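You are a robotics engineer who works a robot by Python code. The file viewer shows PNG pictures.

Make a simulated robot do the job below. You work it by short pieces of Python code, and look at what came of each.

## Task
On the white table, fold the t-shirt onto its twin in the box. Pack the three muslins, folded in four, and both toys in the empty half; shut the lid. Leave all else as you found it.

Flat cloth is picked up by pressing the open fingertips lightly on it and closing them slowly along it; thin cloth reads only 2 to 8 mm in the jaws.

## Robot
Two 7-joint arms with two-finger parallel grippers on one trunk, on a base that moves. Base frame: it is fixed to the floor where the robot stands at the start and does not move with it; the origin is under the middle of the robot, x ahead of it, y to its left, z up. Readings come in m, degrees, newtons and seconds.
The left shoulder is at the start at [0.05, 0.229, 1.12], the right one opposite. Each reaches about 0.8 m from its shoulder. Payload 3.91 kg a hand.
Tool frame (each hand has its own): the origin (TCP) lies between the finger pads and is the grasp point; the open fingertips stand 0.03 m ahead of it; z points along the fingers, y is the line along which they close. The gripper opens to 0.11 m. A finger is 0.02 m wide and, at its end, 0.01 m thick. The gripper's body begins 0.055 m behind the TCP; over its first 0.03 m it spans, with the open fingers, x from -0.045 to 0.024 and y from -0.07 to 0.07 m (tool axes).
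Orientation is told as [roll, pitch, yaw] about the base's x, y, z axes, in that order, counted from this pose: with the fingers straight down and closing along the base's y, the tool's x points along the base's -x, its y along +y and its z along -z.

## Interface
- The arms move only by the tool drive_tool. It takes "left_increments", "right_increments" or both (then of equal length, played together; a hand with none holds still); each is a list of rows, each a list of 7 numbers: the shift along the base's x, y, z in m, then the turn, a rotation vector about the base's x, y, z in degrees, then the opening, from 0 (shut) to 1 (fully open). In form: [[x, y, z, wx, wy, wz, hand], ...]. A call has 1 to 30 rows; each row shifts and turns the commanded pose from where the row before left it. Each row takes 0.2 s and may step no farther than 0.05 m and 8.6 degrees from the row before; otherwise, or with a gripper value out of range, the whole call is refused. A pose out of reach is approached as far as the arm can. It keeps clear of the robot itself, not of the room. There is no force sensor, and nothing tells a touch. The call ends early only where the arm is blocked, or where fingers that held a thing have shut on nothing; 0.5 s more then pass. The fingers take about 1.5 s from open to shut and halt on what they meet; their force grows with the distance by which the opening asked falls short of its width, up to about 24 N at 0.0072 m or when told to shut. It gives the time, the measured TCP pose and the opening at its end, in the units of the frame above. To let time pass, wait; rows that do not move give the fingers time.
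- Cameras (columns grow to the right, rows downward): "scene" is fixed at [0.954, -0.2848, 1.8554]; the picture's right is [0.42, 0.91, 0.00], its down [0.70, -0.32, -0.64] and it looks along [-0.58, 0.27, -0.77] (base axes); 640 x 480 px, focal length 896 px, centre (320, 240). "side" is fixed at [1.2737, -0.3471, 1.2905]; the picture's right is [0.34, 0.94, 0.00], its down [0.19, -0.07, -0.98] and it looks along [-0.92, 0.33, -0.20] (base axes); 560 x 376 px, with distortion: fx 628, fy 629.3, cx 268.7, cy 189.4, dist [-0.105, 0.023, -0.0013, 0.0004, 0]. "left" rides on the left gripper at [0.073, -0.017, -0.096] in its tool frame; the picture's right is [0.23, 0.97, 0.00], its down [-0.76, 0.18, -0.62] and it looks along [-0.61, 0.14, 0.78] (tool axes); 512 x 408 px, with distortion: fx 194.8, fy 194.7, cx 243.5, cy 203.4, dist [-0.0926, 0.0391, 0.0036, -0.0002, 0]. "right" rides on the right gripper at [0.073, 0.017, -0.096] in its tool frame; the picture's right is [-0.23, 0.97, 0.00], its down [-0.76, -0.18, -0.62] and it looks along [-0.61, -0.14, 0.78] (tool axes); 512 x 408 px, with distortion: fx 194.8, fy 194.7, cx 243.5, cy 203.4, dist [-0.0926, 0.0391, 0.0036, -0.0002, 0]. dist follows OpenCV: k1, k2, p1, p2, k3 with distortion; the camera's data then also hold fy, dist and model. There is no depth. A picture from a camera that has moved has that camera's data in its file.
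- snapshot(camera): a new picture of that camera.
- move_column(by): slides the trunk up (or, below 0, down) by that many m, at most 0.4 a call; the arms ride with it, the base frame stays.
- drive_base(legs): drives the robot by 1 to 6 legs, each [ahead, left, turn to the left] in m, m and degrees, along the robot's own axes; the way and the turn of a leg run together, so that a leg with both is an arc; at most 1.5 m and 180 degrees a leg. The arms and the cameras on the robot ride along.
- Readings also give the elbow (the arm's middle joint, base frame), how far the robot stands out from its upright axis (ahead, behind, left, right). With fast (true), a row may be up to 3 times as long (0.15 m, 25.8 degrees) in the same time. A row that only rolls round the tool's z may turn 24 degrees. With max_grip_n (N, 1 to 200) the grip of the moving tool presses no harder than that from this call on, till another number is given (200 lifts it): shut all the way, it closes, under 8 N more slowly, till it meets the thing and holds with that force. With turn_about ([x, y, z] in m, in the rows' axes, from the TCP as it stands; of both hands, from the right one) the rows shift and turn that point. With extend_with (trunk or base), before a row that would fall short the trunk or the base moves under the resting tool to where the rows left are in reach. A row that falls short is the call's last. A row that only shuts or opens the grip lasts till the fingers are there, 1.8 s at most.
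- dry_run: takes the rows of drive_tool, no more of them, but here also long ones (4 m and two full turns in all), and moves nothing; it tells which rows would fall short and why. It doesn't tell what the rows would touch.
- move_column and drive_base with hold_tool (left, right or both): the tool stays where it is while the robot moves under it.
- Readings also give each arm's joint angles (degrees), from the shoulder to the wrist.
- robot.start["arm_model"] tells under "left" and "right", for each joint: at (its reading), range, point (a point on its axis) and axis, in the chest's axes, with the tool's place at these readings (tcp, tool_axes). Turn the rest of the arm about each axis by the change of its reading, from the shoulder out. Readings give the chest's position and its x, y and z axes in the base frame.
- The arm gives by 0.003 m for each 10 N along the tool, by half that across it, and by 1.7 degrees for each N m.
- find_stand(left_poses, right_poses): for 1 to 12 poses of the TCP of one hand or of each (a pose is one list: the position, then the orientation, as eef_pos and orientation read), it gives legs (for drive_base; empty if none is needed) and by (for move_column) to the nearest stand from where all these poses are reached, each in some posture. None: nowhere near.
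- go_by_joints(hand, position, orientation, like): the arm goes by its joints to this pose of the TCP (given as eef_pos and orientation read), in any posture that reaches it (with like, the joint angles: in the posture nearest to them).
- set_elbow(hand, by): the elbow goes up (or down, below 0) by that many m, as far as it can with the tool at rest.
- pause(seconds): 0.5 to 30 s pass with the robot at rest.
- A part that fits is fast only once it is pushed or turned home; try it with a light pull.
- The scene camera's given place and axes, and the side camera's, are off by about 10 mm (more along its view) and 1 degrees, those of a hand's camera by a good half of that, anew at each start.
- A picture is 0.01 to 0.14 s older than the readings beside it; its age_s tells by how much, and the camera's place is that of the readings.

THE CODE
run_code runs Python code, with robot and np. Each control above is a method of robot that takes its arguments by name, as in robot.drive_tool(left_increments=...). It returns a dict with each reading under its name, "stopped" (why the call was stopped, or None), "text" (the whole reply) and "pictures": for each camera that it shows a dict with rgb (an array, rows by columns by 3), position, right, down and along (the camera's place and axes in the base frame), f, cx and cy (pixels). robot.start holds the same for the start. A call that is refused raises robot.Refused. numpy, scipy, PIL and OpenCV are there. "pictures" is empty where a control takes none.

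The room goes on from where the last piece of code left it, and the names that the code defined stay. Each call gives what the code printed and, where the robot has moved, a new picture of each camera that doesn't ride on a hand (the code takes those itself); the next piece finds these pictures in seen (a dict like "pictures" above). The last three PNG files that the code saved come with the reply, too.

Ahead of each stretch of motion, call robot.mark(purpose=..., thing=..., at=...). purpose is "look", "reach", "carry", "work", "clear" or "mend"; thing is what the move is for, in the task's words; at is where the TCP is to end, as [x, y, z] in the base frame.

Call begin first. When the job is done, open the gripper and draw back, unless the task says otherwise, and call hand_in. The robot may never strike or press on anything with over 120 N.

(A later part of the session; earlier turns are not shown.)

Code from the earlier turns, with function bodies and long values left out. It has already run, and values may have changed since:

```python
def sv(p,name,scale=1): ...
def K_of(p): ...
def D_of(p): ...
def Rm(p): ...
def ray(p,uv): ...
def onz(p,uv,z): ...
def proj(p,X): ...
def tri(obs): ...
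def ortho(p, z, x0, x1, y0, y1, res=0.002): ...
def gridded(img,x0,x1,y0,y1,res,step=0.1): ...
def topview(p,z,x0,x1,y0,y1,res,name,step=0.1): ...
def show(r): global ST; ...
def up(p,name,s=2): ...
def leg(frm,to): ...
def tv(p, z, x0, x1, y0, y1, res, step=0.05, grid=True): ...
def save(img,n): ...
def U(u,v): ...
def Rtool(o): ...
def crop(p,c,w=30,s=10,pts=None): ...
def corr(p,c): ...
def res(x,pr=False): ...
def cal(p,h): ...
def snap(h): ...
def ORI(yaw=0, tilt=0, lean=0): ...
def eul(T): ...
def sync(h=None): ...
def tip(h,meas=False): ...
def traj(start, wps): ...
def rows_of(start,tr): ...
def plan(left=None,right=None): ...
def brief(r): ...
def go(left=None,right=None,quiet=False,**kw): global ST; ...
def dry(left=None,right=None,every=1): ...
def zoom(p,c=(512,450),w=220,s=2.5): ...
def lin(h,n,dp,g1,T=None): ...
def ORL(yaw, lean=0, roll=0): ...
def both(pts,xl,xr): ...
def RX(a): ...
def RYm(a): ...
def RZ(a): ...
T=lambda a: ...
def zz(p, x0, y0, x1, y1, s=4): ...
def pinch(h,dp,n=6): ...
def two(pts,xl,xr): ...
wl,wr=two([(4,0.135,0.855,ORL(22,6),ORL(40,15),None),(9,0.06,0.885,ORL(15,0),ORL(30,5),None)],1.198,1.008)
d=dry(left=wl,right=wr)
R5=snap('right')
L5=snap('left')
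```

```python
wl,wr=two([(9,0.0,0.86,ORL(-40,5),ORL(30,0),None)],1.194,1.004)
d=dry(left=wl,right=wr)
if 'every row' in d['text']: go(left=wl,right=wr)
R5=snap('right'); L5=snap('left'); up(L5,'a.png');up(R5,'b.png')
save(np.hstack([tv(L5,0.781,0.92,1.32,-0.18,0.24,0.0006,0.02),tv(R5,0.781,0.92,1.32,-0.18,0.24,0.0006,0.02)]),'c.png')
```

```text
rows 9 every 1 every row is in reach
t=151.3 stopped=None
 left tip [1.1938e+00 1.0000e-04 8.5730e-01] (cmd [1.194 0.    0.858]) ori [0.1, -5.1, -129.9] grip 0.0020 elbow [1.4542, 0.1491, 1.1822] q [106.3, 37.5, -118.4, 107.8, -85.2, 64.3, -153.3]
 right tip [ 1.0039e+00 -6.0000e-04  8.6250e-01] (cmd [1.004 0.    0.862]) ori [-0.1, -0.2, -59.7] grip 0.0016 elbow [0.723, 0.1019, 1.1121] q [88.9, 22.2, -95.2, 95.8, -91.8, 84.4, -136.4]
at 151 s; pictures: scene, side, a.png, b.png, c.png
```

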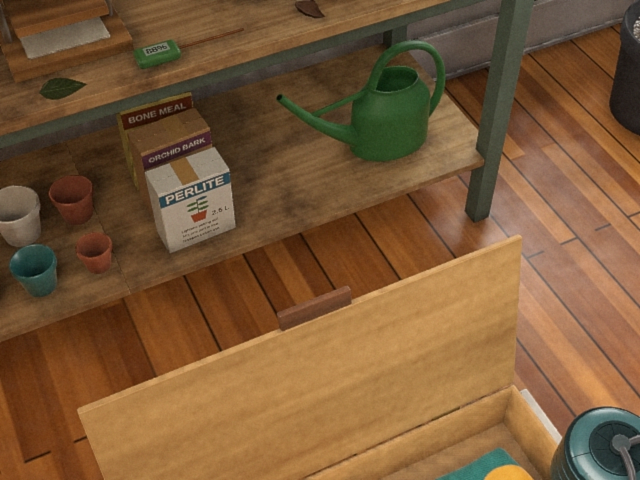

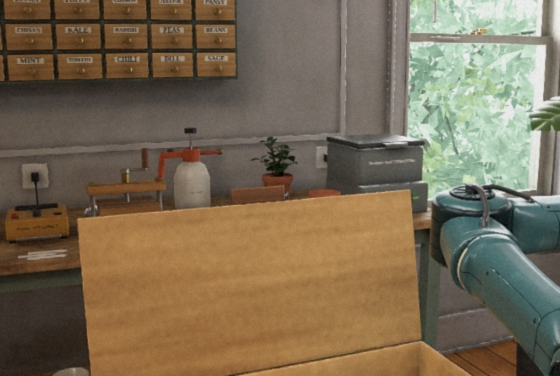

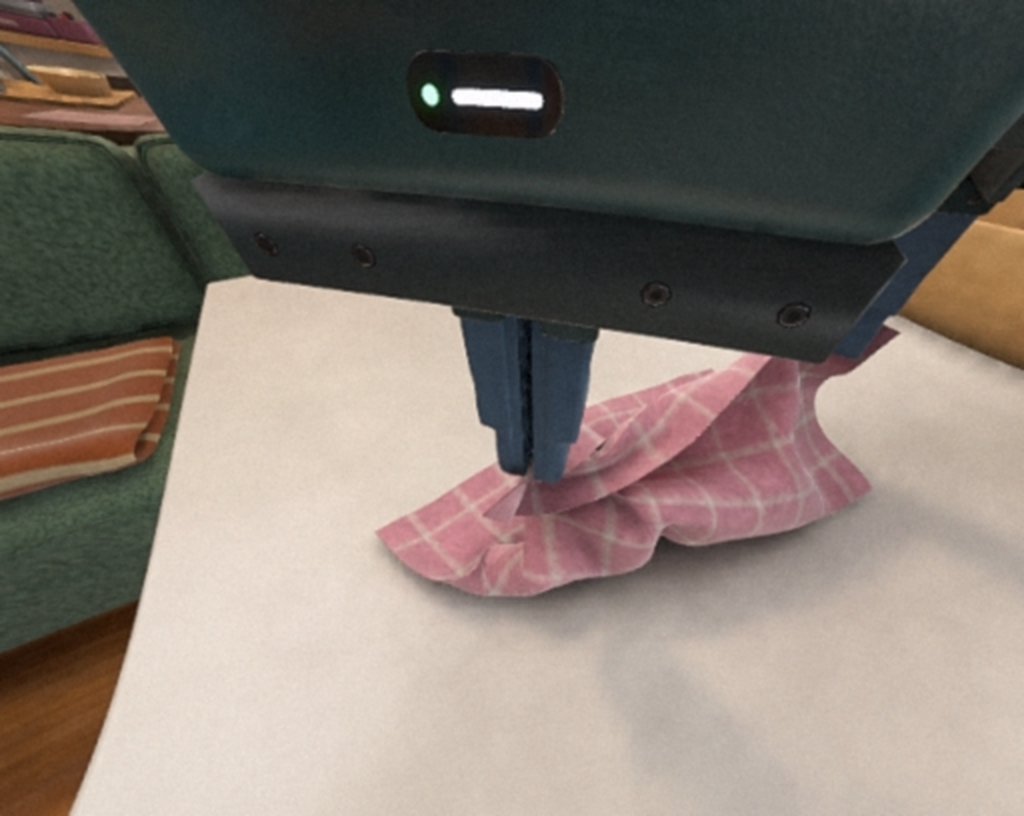

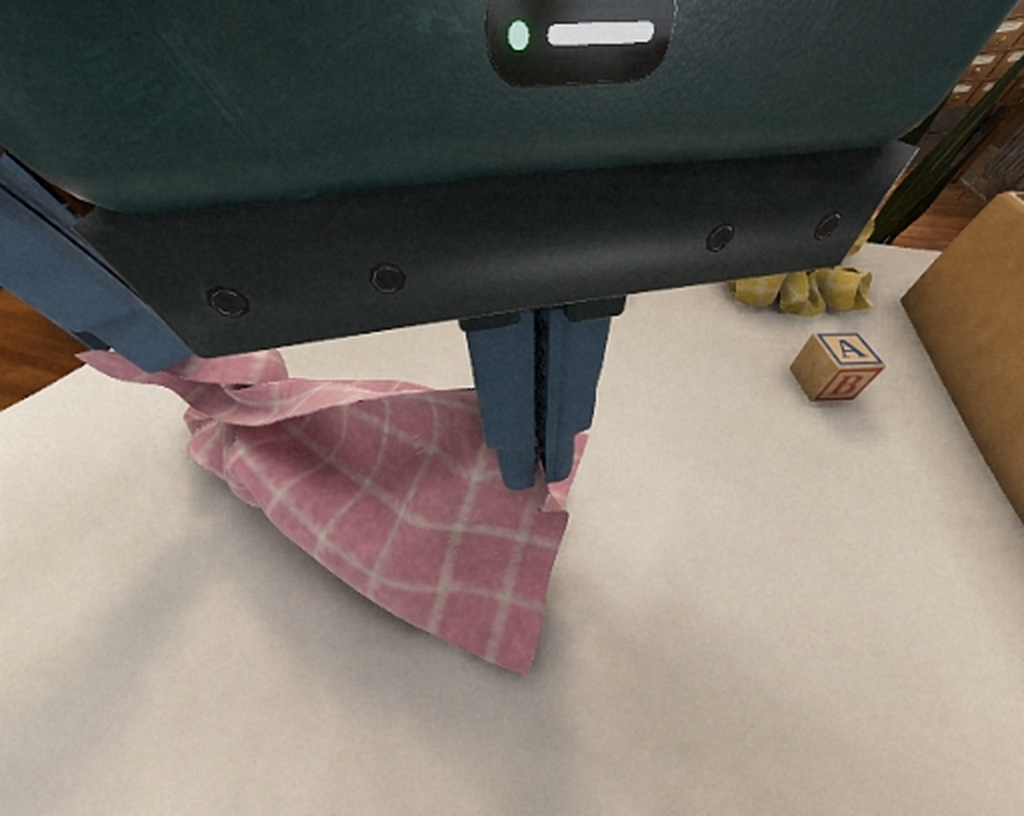

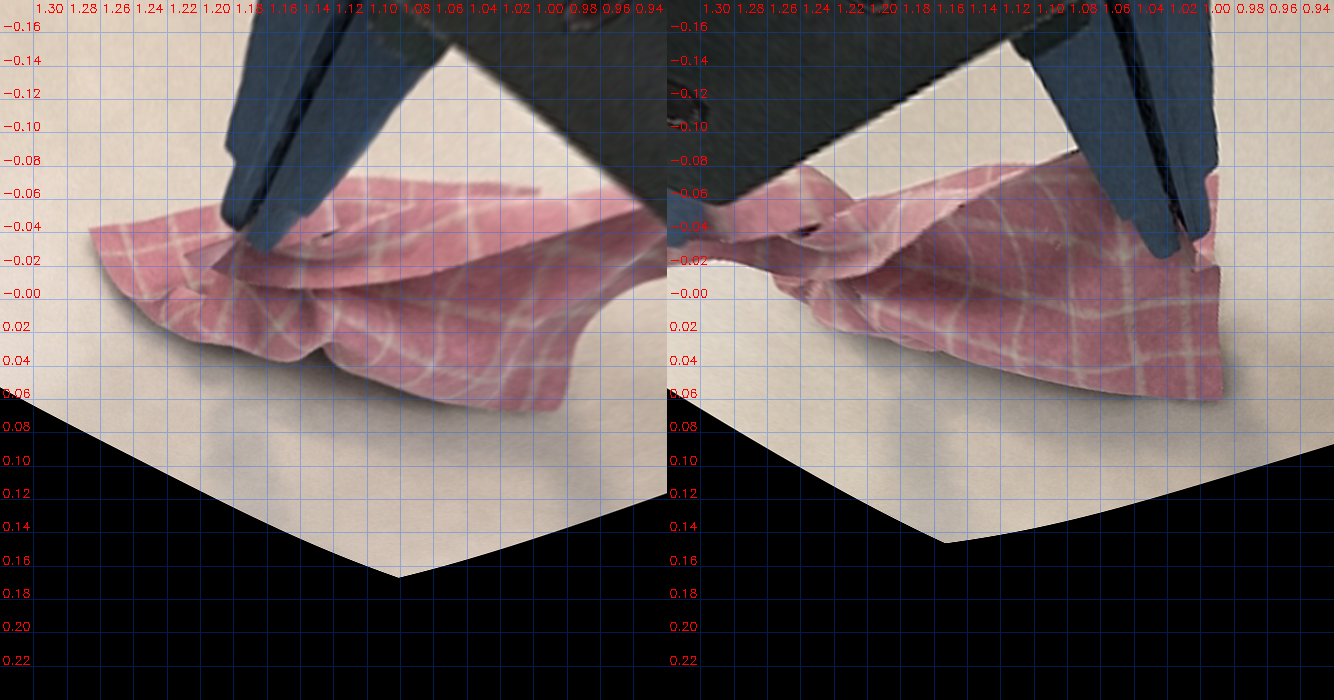

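```python
robot.mark(purpose='mend',thing="the pink muslin's twisted corner",at=[1.21,-0.06,1.1])
wl=[(10,[1.196,-0.02,0.98],ORL(30,0),None),(20,[1.20,-0.05,1.08],ORL(100,0),None),(30,[1.205,-0.07,1.09],RX(-12)@ORL(170,0),None)]
wr=[(10,[1.004,-0.02,0.984],ORL(40,22),None),(20,[1.004,-0.05,1.084],ORL(40,24),None),(30,[1.004,-0.07,1.094],ORL(38,24),None)]
d=dry(left=wl,right=wr)
if 'every row' in d['text']: go(left=wl,right=wr)
R5=snap('right'); L5=snap('left'); up(L5,'a.png');up(R5,'b.png')
```

```text
rows 30 every 1 every row is in reach
t=157.8 stopped=None
 left tip [ 1.2042 -0.0706  1.0894] (cmd [ 1.205 -0.07   1.09 ]) ori [-2.2, 12.0, 79.9] grip 0.0020 elbow [1.4028, 0.2, 1.3251] q [138.4, 26.5, -127.2, 88.1, -56.3, 75.0, 36.3]
 right tip [ 1.003  -0.0708  1.0943] (cmd [ 1.004 -0.07   1.094]) ori [0.0, -24.1, -52.2] grip 0.0016 elbow [0.6911, 0.127, 1.2029] q [106.3, 28.4, -79.9, 92.2, -86.0, 85.6, -151.5]
at 158 s; pictures: scene, side, a.png, b.png
```

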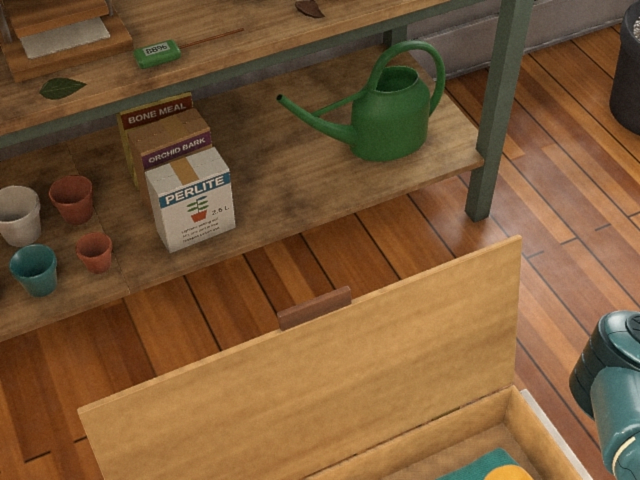

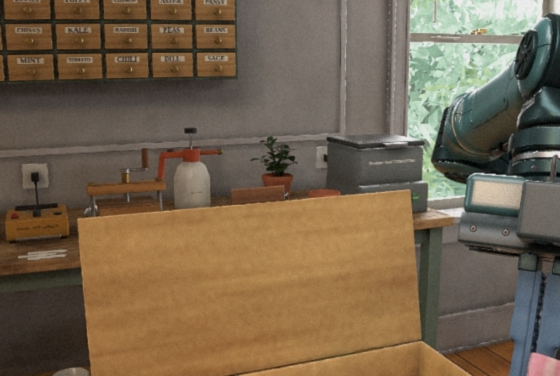

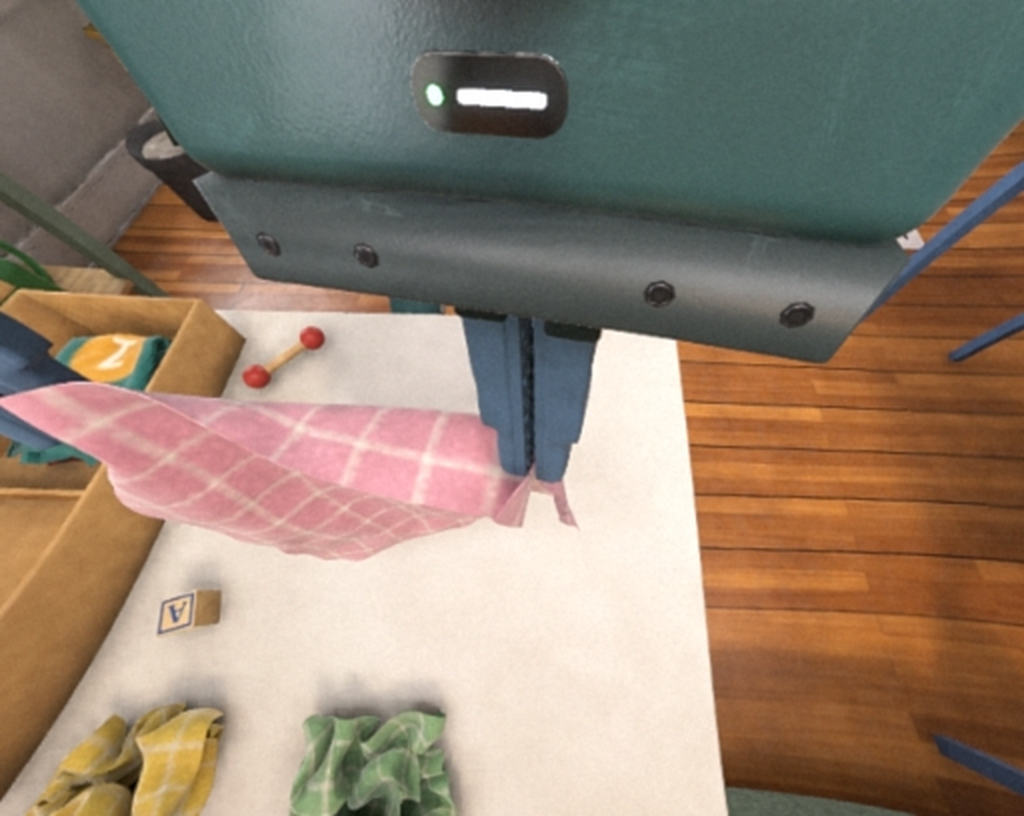

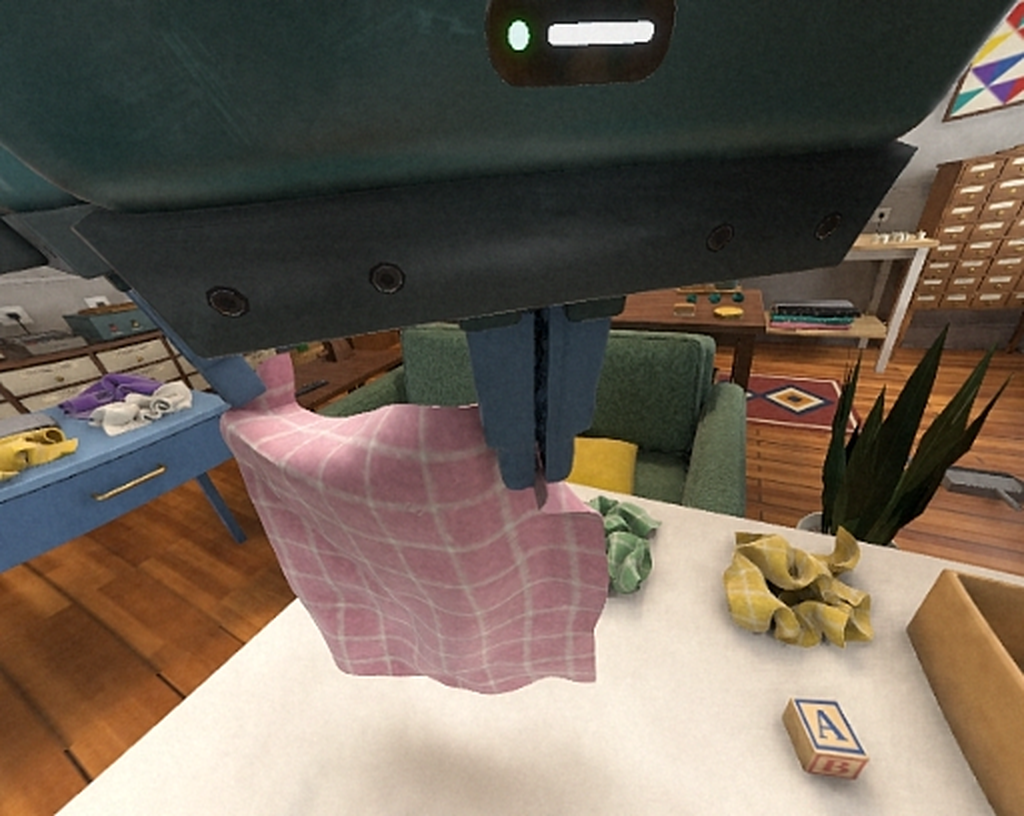

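```python
robot.mark(purpose='work',thing='spread the pink muslin',at=[0.99,0.16,0.84])
wl=[(8,[1.218,-0.115,1.055],RX(-14)@ORL(215,0),None)]
wr=[(8,[0.992,-0.115,1.059],ORL(35,24),None)]
d=dry(left=wl,right=wr)
if 'every row' in d['text']: go(left=wl,right=wr)
R5=snap('right'); L5=snap('left'); up(L5,'a.png');up(R5,'b.png')
```

```text
rows 8 every 1 every row is in reach
t=160.5 stopped=None
 left tip [ 1.2166 -0.1154  1.0548] (cmd [ 1.218 -0.115  1.055]) ori [8.3, 11.7, 125.7] grip 0.0020 elbow [1.4049, 0.1719, 1.293] q [129.7, 26.9, -124.7, 82.2, -63.4, 72.5, 78.9]
 right tip [ 0.991  -0.1158  1.0593] (cmd [ 0.992 -0.115  1.059]) ori [0.2, -24.0, -54.9] grip 0.0016 elbow [0.6979, 0.1188, 1.1841] q [102.5, 27.1, -82.4, 85.0, -89.6, 82.1, -155.6]
at 161 s; pictures: scene, side, a.png, b.png
```

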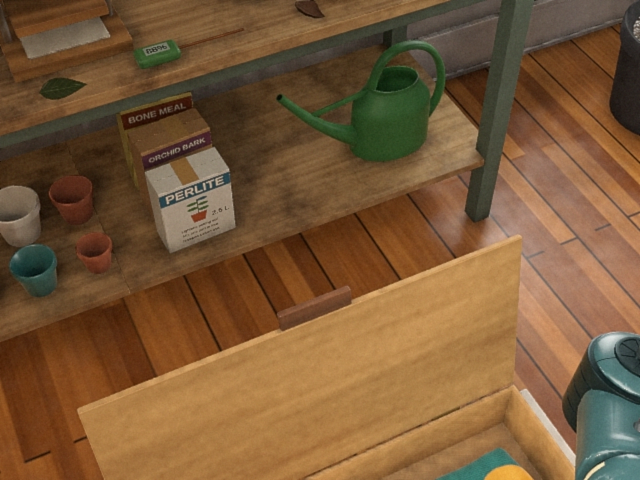

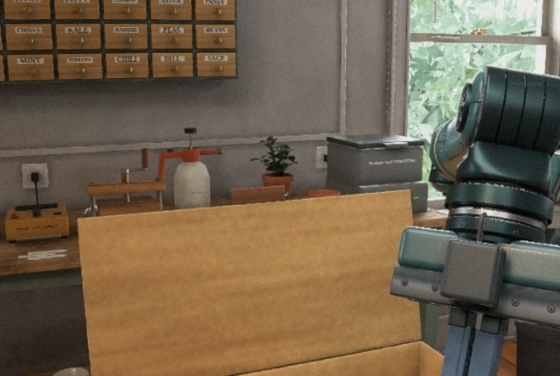

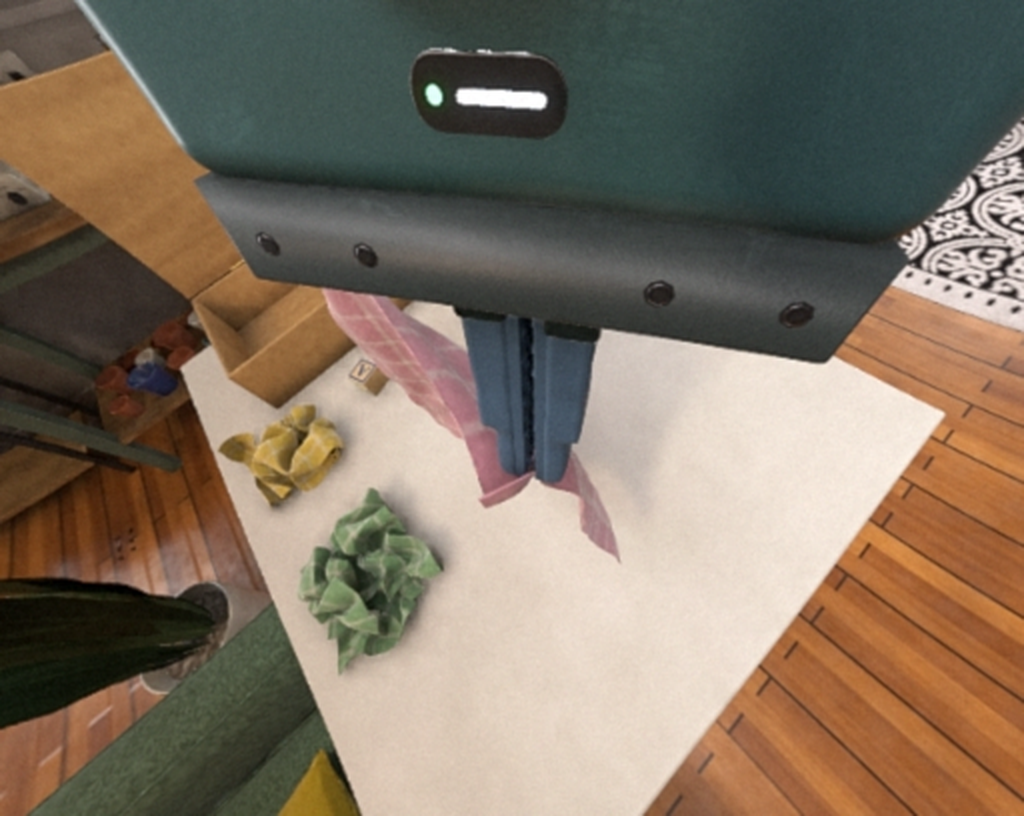

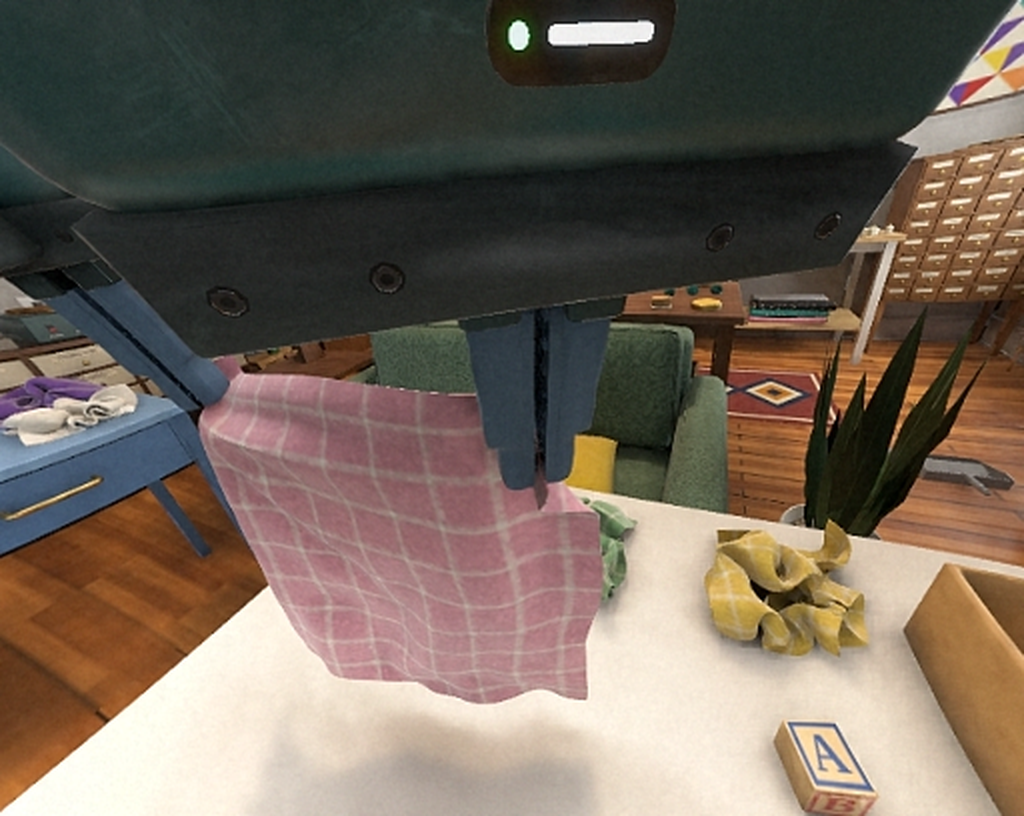

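```python
print(tri([(L5,U(619,561)),(R5,U(338,677))]),[onz(R5,U(587,699),z).round(3) for z in (0.80,0.82)])
wl,wr=two([(2,-0.118,1.037,RX(-14)@ORL(215,0),ORL(35,24),None),(6,-0.06,0.99,RX(-14)@ORL(212,0),ORL(38,24),None),(11,0.04,0.905,RX(-12)@ORL(205,0),ORL(42,22),None),(17,0.155,0.82,RX(-5)@ORL(200,0),ORL(45,20),None)],1.218,0.992)
d=dry(left=wl,right=wr)
if 'every row' in d['text']:
    go(left=wl,right=wr)
    Lf=snap('left');Rf=snap('right')
    robot.mark(purpose='work',thing='fold the pink muslin in half',at=[1.0,-0.06,0.83])
    wl,wr=two([(4,0.125,0.86,ORL(212,0),ORL(40,14),None),(9,0.045,0.885,ORL(230,0),ORL(32,5),None)],1.218,0.992)
    go(left=wl,right=wr)
    R5=snap('right'); L5=snap('left'); up(L5,'a.png');up(Rf,'b.png')
    save(np.hstack([tv(L5,0.781,0.92,1.32,-0.18,0.24,0.0006,0.02),tv(R5,0.781,0.92,1.32,-0.18,0.24,0.0006,0.02)]),'c.png')
```

```text
(array([ 1.23440581, -0.09606819,  0.74767017]), [4.5, 6.0]) [array([ 0.987, -0.153,  0.8  ]), array([ 0.984, -0.145,  0.82 ])]
rows 17 every 1 every row is in reach
t=166.4 stopped=None
 left tip [1.2166 0.1554 0.8183] (cmd [1.218 0.155 0.818]) ori [2.0, 4.9, 110.2] grip 0.0020 elbow [1.4891, 0.1739, 1.1661] q [104.3, 45.6, -126.7, 140.3, -110.2, 65.9, 116.9]
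 right tip [0.9916 0.155  0.8231] (cmd [0.992 0.155 0.822]) ori [-0.1, -20.2, -45.2] grip 0.0016 elbow [0.6461, 0.1469, 1.0621] q [77.8, 38.0, -102.9, 141.4, -130.2, 75.7, -116.1]
t=168.7 stopped=None
 left tip [1.2177 0.045  0.8829] (cmd [1.218 0.045 0.883]) ori [0.0, 0.0, 140.0] grip 0.0020 elbow [1.4758, 0.1689, 1.194] q [110.3, 42.5, -117.5, 115.7, -82.0, 71.6, 118.2]
 right tip [0.9914 0.0446 0.8879] (cmd [0.992 0.045 0.887]) ori [0.1, -5.4, -57.8] grip 0.0016 elbow [0.6849, 0.1179, 1.119] q [90.0, 29.8, -92.4, 112.7, -95.1, 84.4, -128.9]
at 169 s; pictures: scene, side, a.png, b.png, c.png
```

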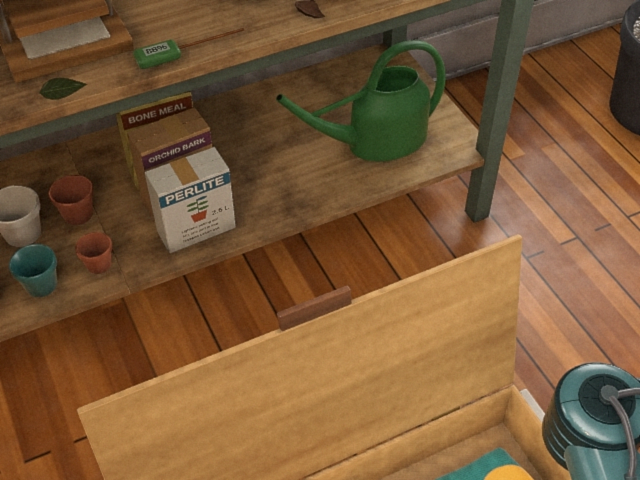

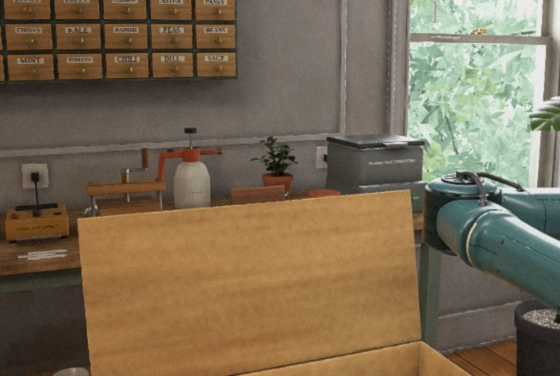

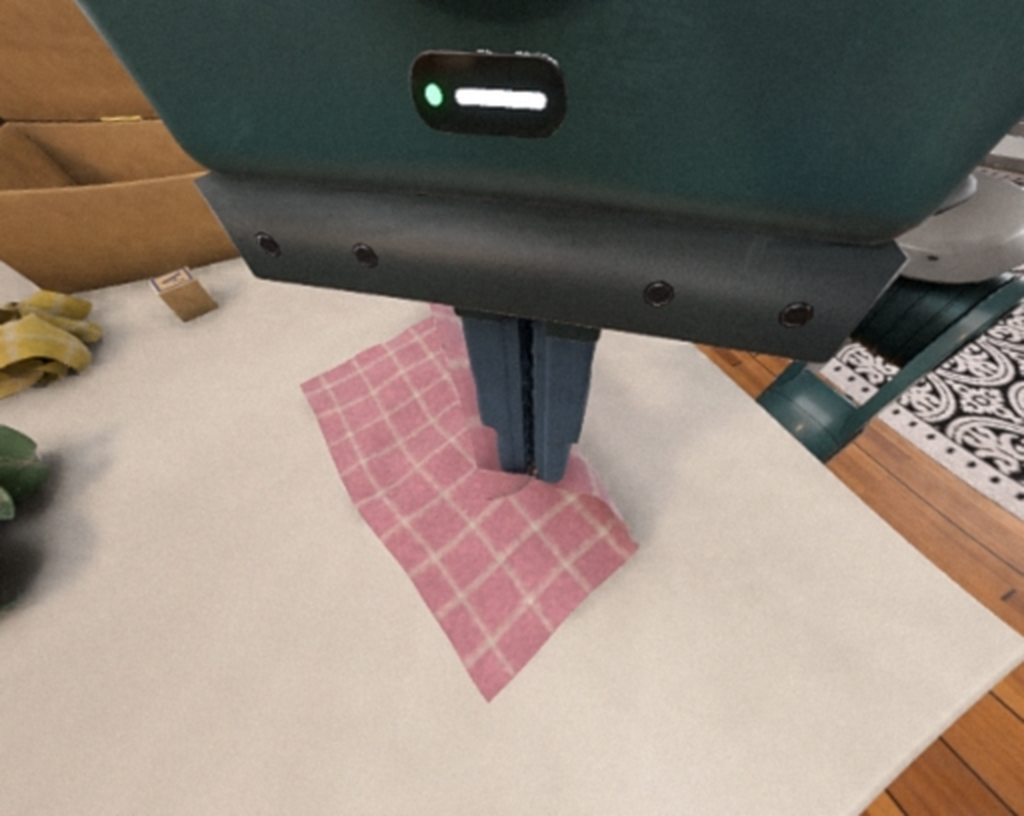

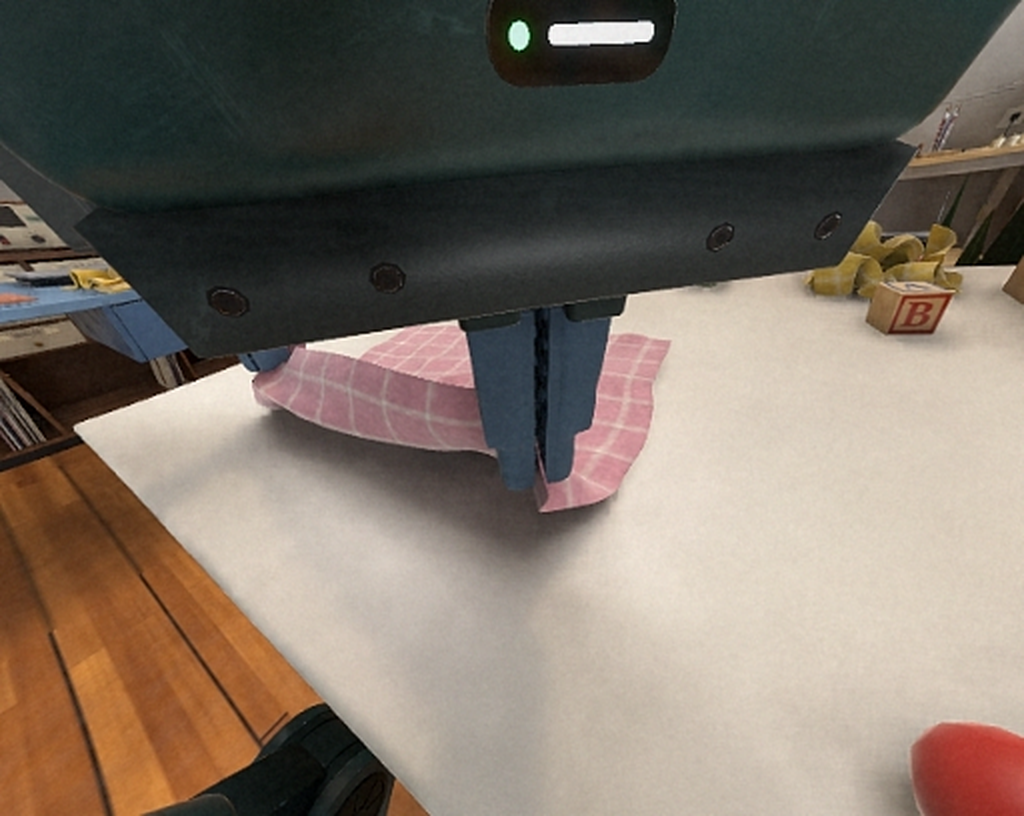

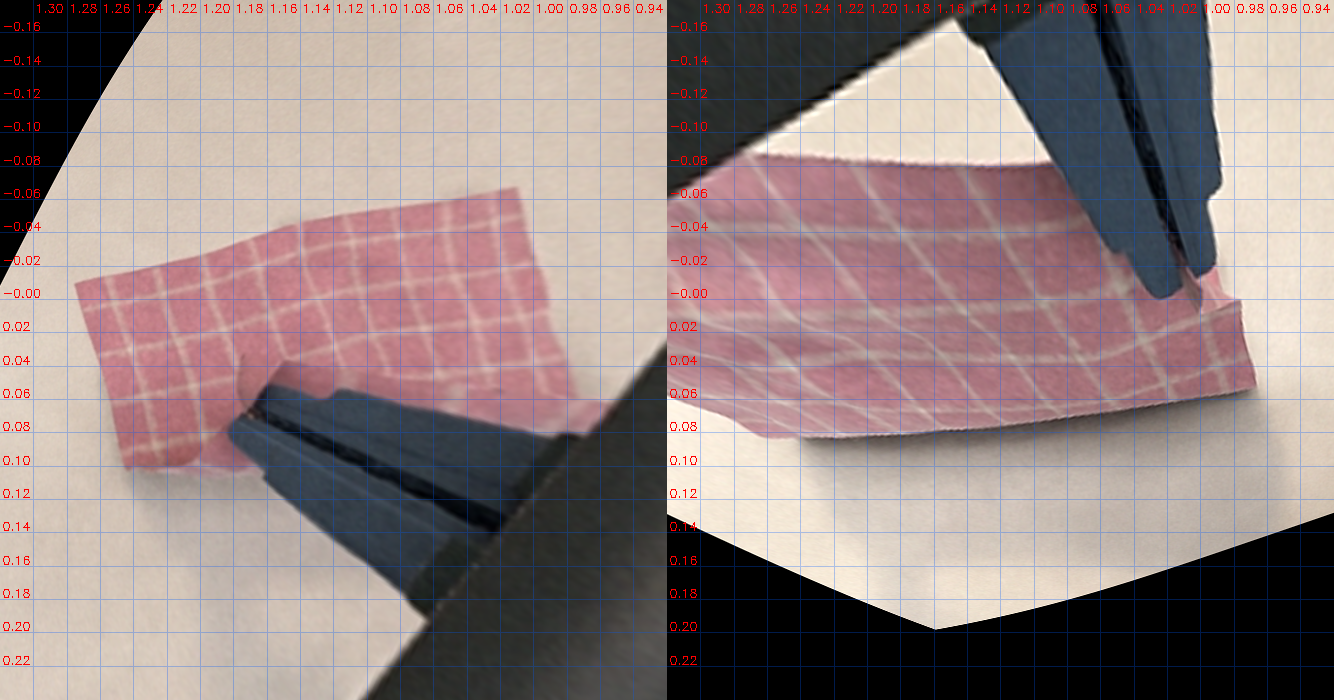

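```python
print(onz(Rf,U(670,341),0.781))
wl=[(4,[1.237,0.035,0.855],ORL(248,0),None),(9,[1.245,0.021,0.792],RX(6)@ORL(268,0),None)]
wr=[(4,[1.008,-0.015,0.86],RX(8)@ORL(38,0),None),(9,[1.016,-0.047,0.797],RX(22)@ORL(45,0),None)]
d=dry(left=wl,right=wr)
if 'every row' in d['text']:
    go(left=wl,right=wr)
    R5=snap('right'); L5=snap('left'); up(L5,'a.png');up(R5,'b.png')
    save(np.hstack([tv(L5,0.783,0.92,1.32,-0.14,0.2,0.0006,0.02),tv(R5,0.783,0.92,1.32,-0.14,0.2,0.0006,0.02)]),'c.png')
```

```text
[ 0.99998991 -0.06959153  0.781     ]
rows 9 every 1 right hand would fall short: row 8, 9 (row 8: joint 7 at its end (1 is at the shoulder); short by 0.01 m and 2.0 degrees; another posture of the arm reaches the last pose; with extend_with the robot looks for a place from which the rows are in reach)
at 169 s; pictures: scene, side
```

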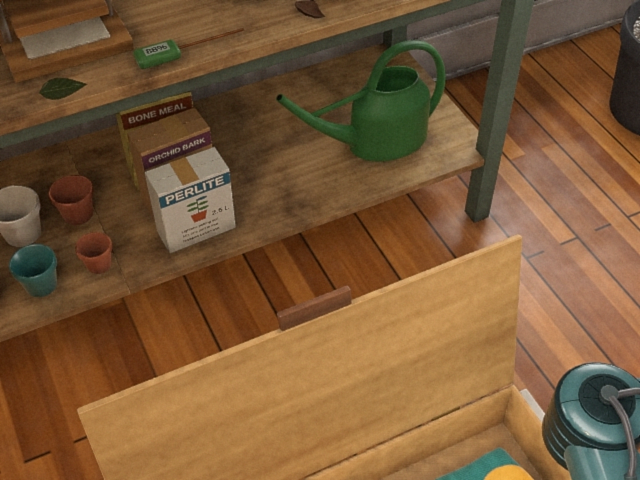

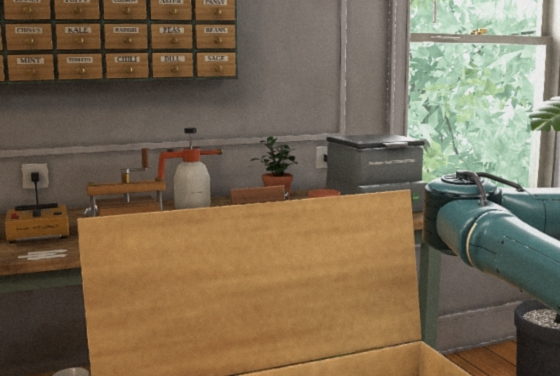

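```python
wr=[(4,[1.004,-0.015,0.86],RX(8)@ORL(34,0),None),(9,[1.011,-0.048,0.797],RX(20)@ORL(35,0),None)]
d=dry(left=wl,right=wr)
if 'every row' in d['text']:
    go(left=wl,right=wr)
    R5=snap('right'); L5=snap('left'); up(L5,'a.png');up(R5,'b.png')
    save(np.hstack([tv(L5,0.783,0.92,1.32,-0.14,0.2,0.0006,0.02),tv(R5,0.783,0.92,1.32,-0.14,0.2,0.0006,0.02)]),'c.png')
```

```text
rows 9 every 1 every row is in reach
t=171.4 stopped=None
 left tip [1.2403 0.0187 0.7926] (cmd [1.245 0.021 0.792]) ori [-5.5, -1.0, 177.7] grip 0.0020 elbow [1.4631, 0.1502, 1.1491] q [99.3, 39.4, -122.6, 101.7, -82.2, 64.8, 144.7]
 right tip [ 1.0154 -0.0465  0.7977] (cmd [ 1.011 -0.048  0.797]) ori [12.6, 16.0, -52.8] grip 0.0016 elbow [0.81, 0.0919, 1.059] q [79.0, 5.8, -93.3, 52.0, -80.8, 93.3, -169.1]
at 171 s; pictures: scene, side, a.png, b.png, c.png
```

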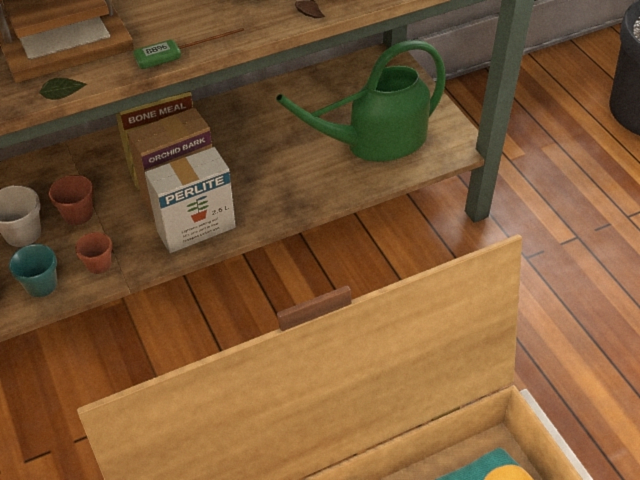

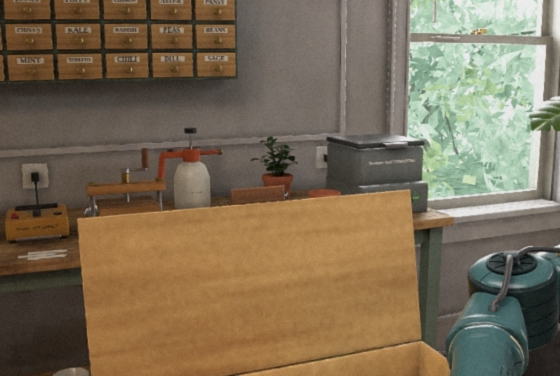

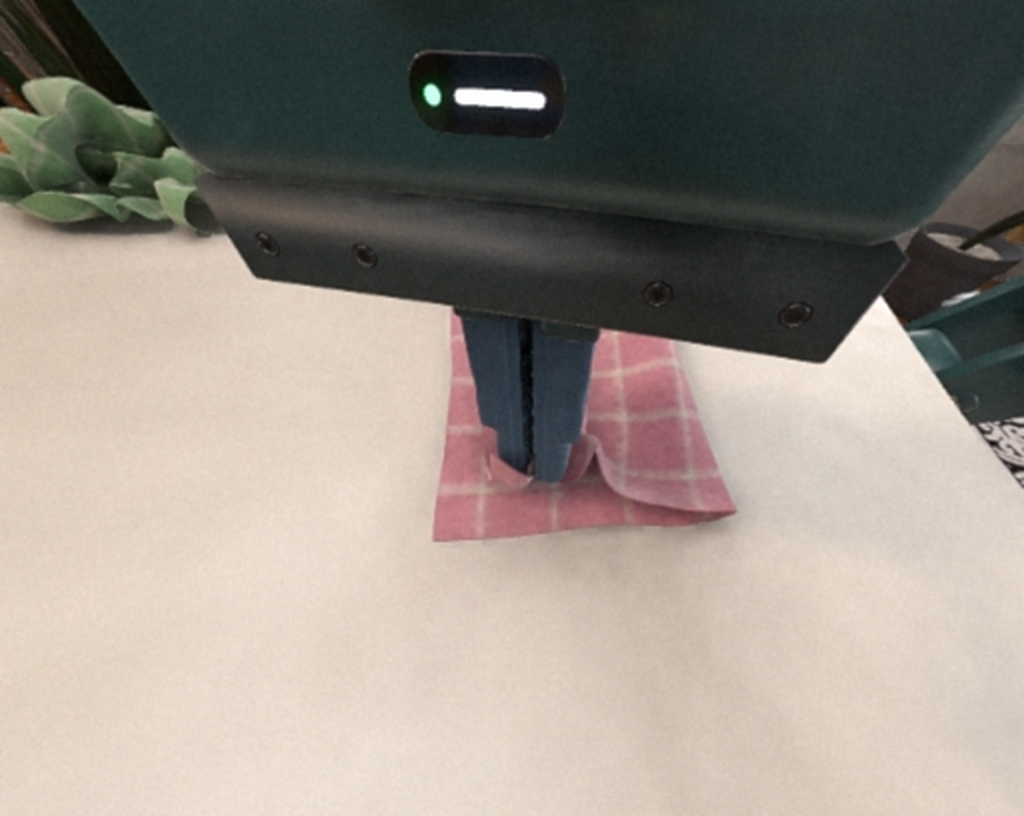

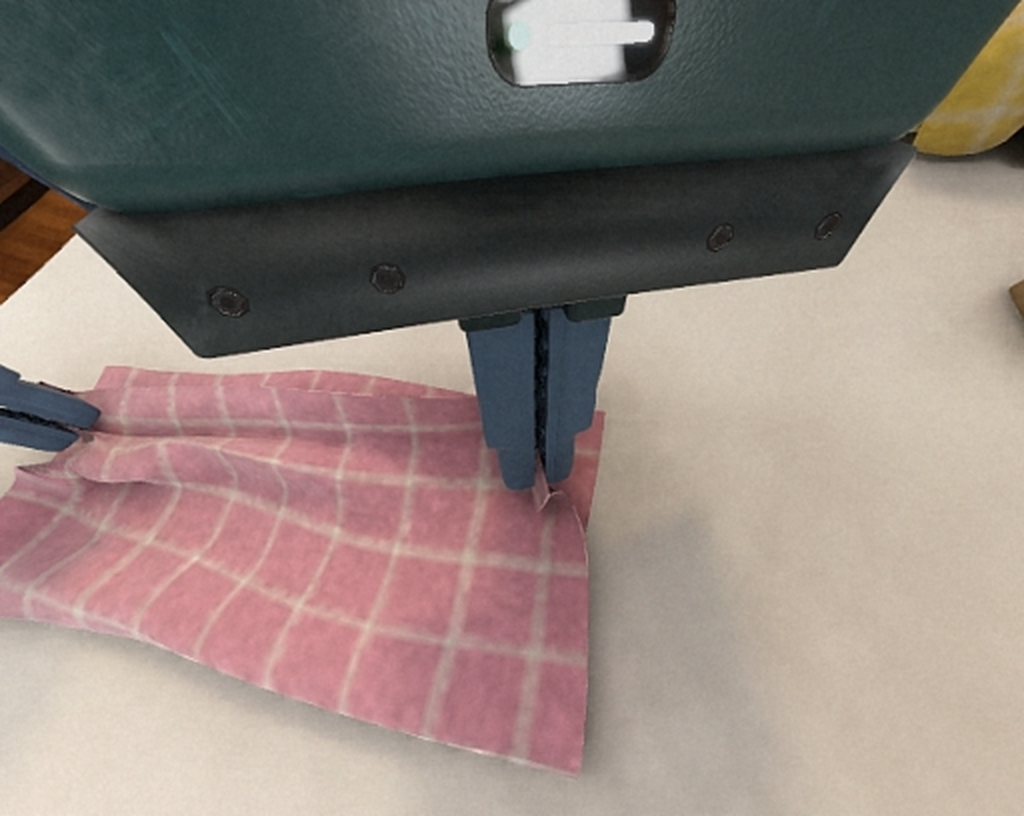

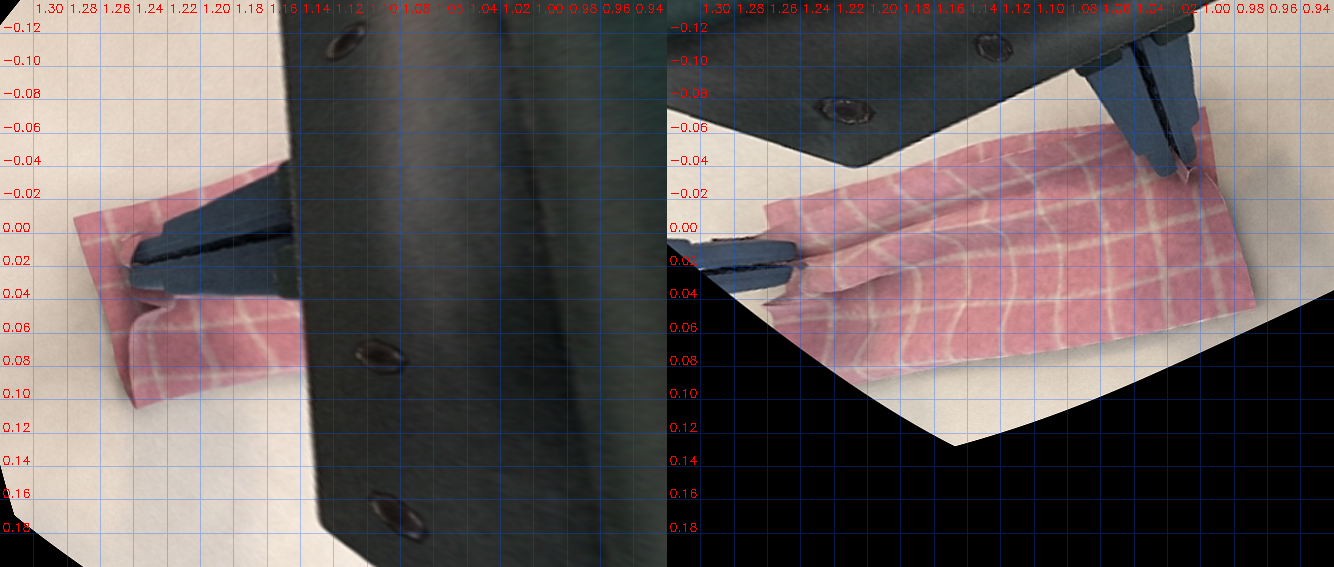

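```python
go(left=[(2,[1.238,0.019,0.792],None,None),(3,[1.238,0.0185,0.793],None,0.012),(5,[1.239,0.016,0.797],None,0.026),(8,[1.243,0.008,0.83],None,0.03)],
   right=[(2,[1.017,-0.046,0.797],None,None),(3,[1.017,-0.0465,0.798],None,0.012),(5,[1.017,-0.052,0.803],None,0.024),(8,[1.016,-0.07,0.84],None,0.03)],quiet=True)
robot.mark(purpose='reach',thing="the pink muslin's left end",at=[1.24,0.04,0.82])
go(left=[(6,[1.25,0.02,0.90],ORL(230,0),0.04),(12,[1.25,0.03,0.93],ORL(192,0),0.05)],right=[(12,[0.99,0.05,0.96],ORL(25,0),0.06)])
R5=snap('right'); L5=snap('left'); up(L5,'a.png')
save(np.hstack([tv(L5,0.783,0.92,1.32,-0.14,0.2,0.0006,0.02),tv(R5,0.783,0.92,1.32,-0.14,0.2,0.0006,0.02)]),'c.png')
```

```text
t=176.4 stopped=None
 left tip [1.2492 0.0294 0.9294] (cmd [1.25 0.03 0.93]) ori [0.0, 0.2, 101.9] grip 0.0508 elbow [1.4969, 0.1921, 1.2] q [113.3, 48.0, -112.9, 113.0, -77.9, 79.3, 72.6]
 right tip [0.9885 0.049  0.9603] (cmd [0.99 0.05 0.96]) ori [0.0, 0.1, -65.0] grip 0.0604 elbow [0.6982, 0.1119, 1.136] q [92.7, 27.0, -81.9, 107.9, -84.7, 98.1, -123.4]
at 176 s; pictures: scene, side, a.png, c.png
```

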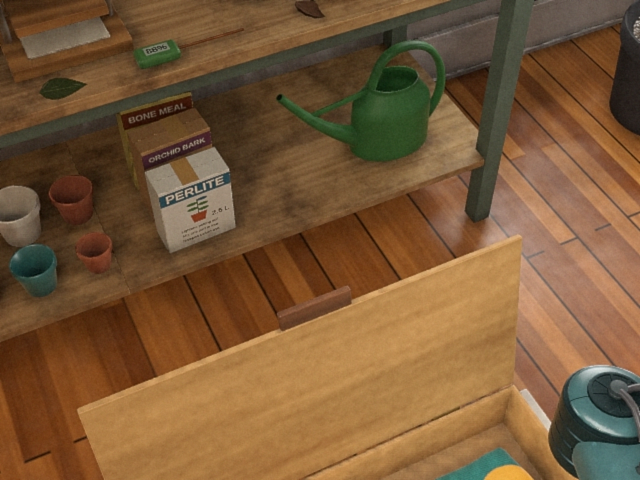

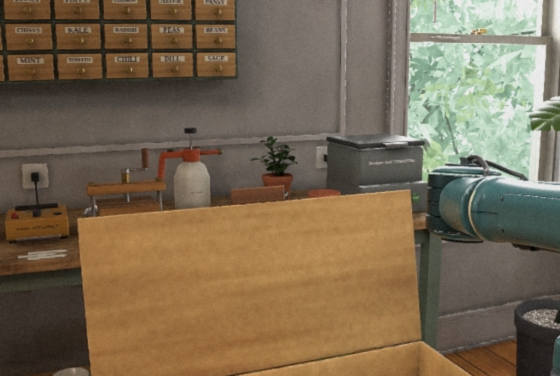

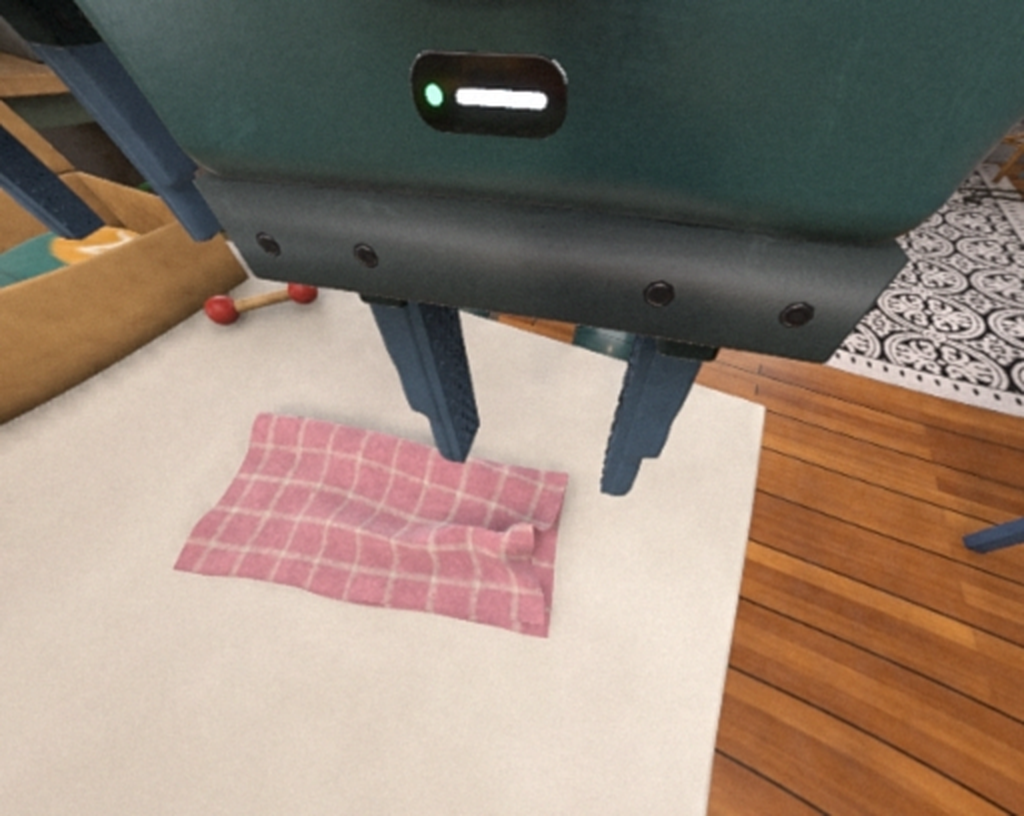

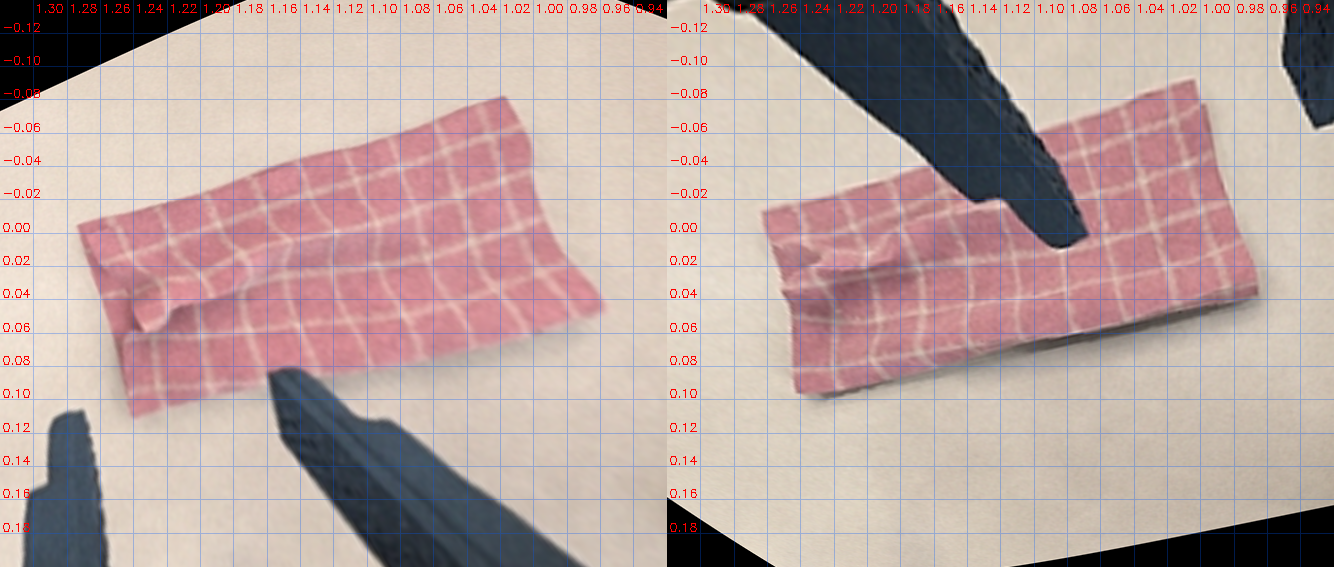

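```python
robot.mark(purpose='reach',thing="the pink muslin's middle",at=[1.119,0.0,0.813])
wl=[(7,[1.33,0.02,0.97],ORL(145,0),None),(24,[1.33,-0.02,0.98],ORL(10,0),0.06)]
wr=[(4,None,None,None),(13,[1.112,0.003,0.82],ORL(13.5,0),0.04),(17,[1.118,0.001,0.783],None,0.04)]
d=dry(left=wl,right=wr)
if 'every row' in d['text']:
    go(left=wl,right=wr)
    R5=snap('right'); up(R5,'b.png')
```

```text
rows 24 every 1 every row is in reach
Traceback (most recent call last):
  File "code61", line 7, in <module>
    go(left=wl,right=wr)
    ~~^^^^^^^^^^^^^^^^^^
  File "code14", line 51, in go
    if not kw.get('fast'): assert ms<=0.05 and mr<=8.6,(k,ms,mr)
                                  ^^^^^^^^^^^^^^^^^^^^
AssertionError: ('left_increments', np.float64(0.01777325701454958), np.float64(8.83647319289341))
at 176 s; pictures: scene, side
```

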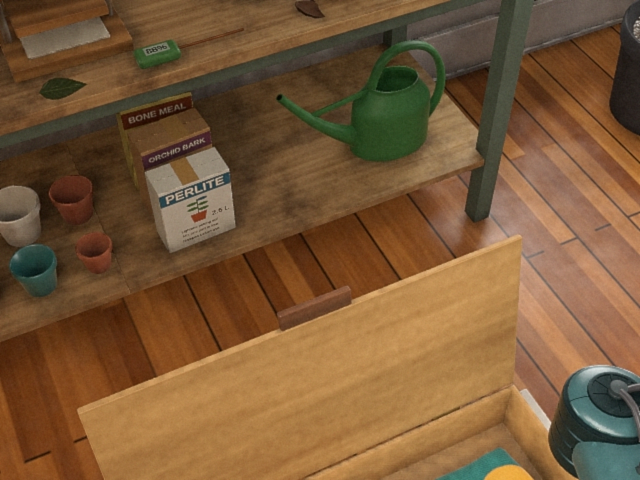

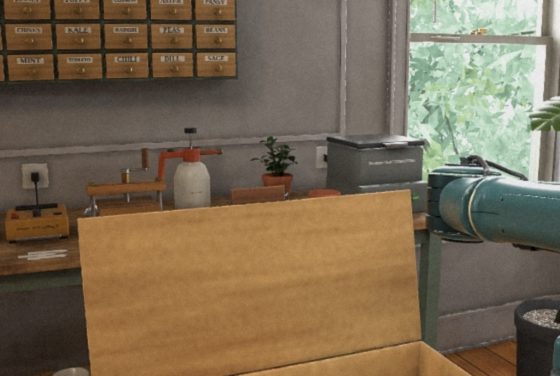

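```python
wl=[(7,[1.34,0.02,0.97],ORL(148,0),None),(18,[1.34,-0.02,0.98],ORL(70,0),0.06)]
wr=[(4,None,None,None),(14,[1.112,0.003,0.82],ORL(13.5,0),0.04),(18,[1.118,0.001,0.783],None,0.04)]
go(left=wl,right=wr)
R5=snap('right'); up(R5,'b.png')
```

```text
t=180.5 stopped=None
 left tip [ 1.3395 -0.0205  0.9793] (cmd [ 1.34 -0.02  0.98]) ori [-0.2, 0.1, -20.0] grip 0.0596 elbow [1.5229, 0.218, 1.186] q [111.9, 55.3, -104.8, 98.2, -77.4, 91.5, -68.7]
 right tip [1.1161e+00 1.0000e-04 7.8370e-01] (cmd [1.118e+00 1.000e-03 7.830e-01]) ori [-0.1, 0.0, -76.5] grip 0.0392 elbow [0.8351, 0.095, 1.0499] q [77.3, 1.2, -94.9, 75.0, -101.1, 82.0, -118.2]
at 180 s; pictures: scene, side, b.png
```

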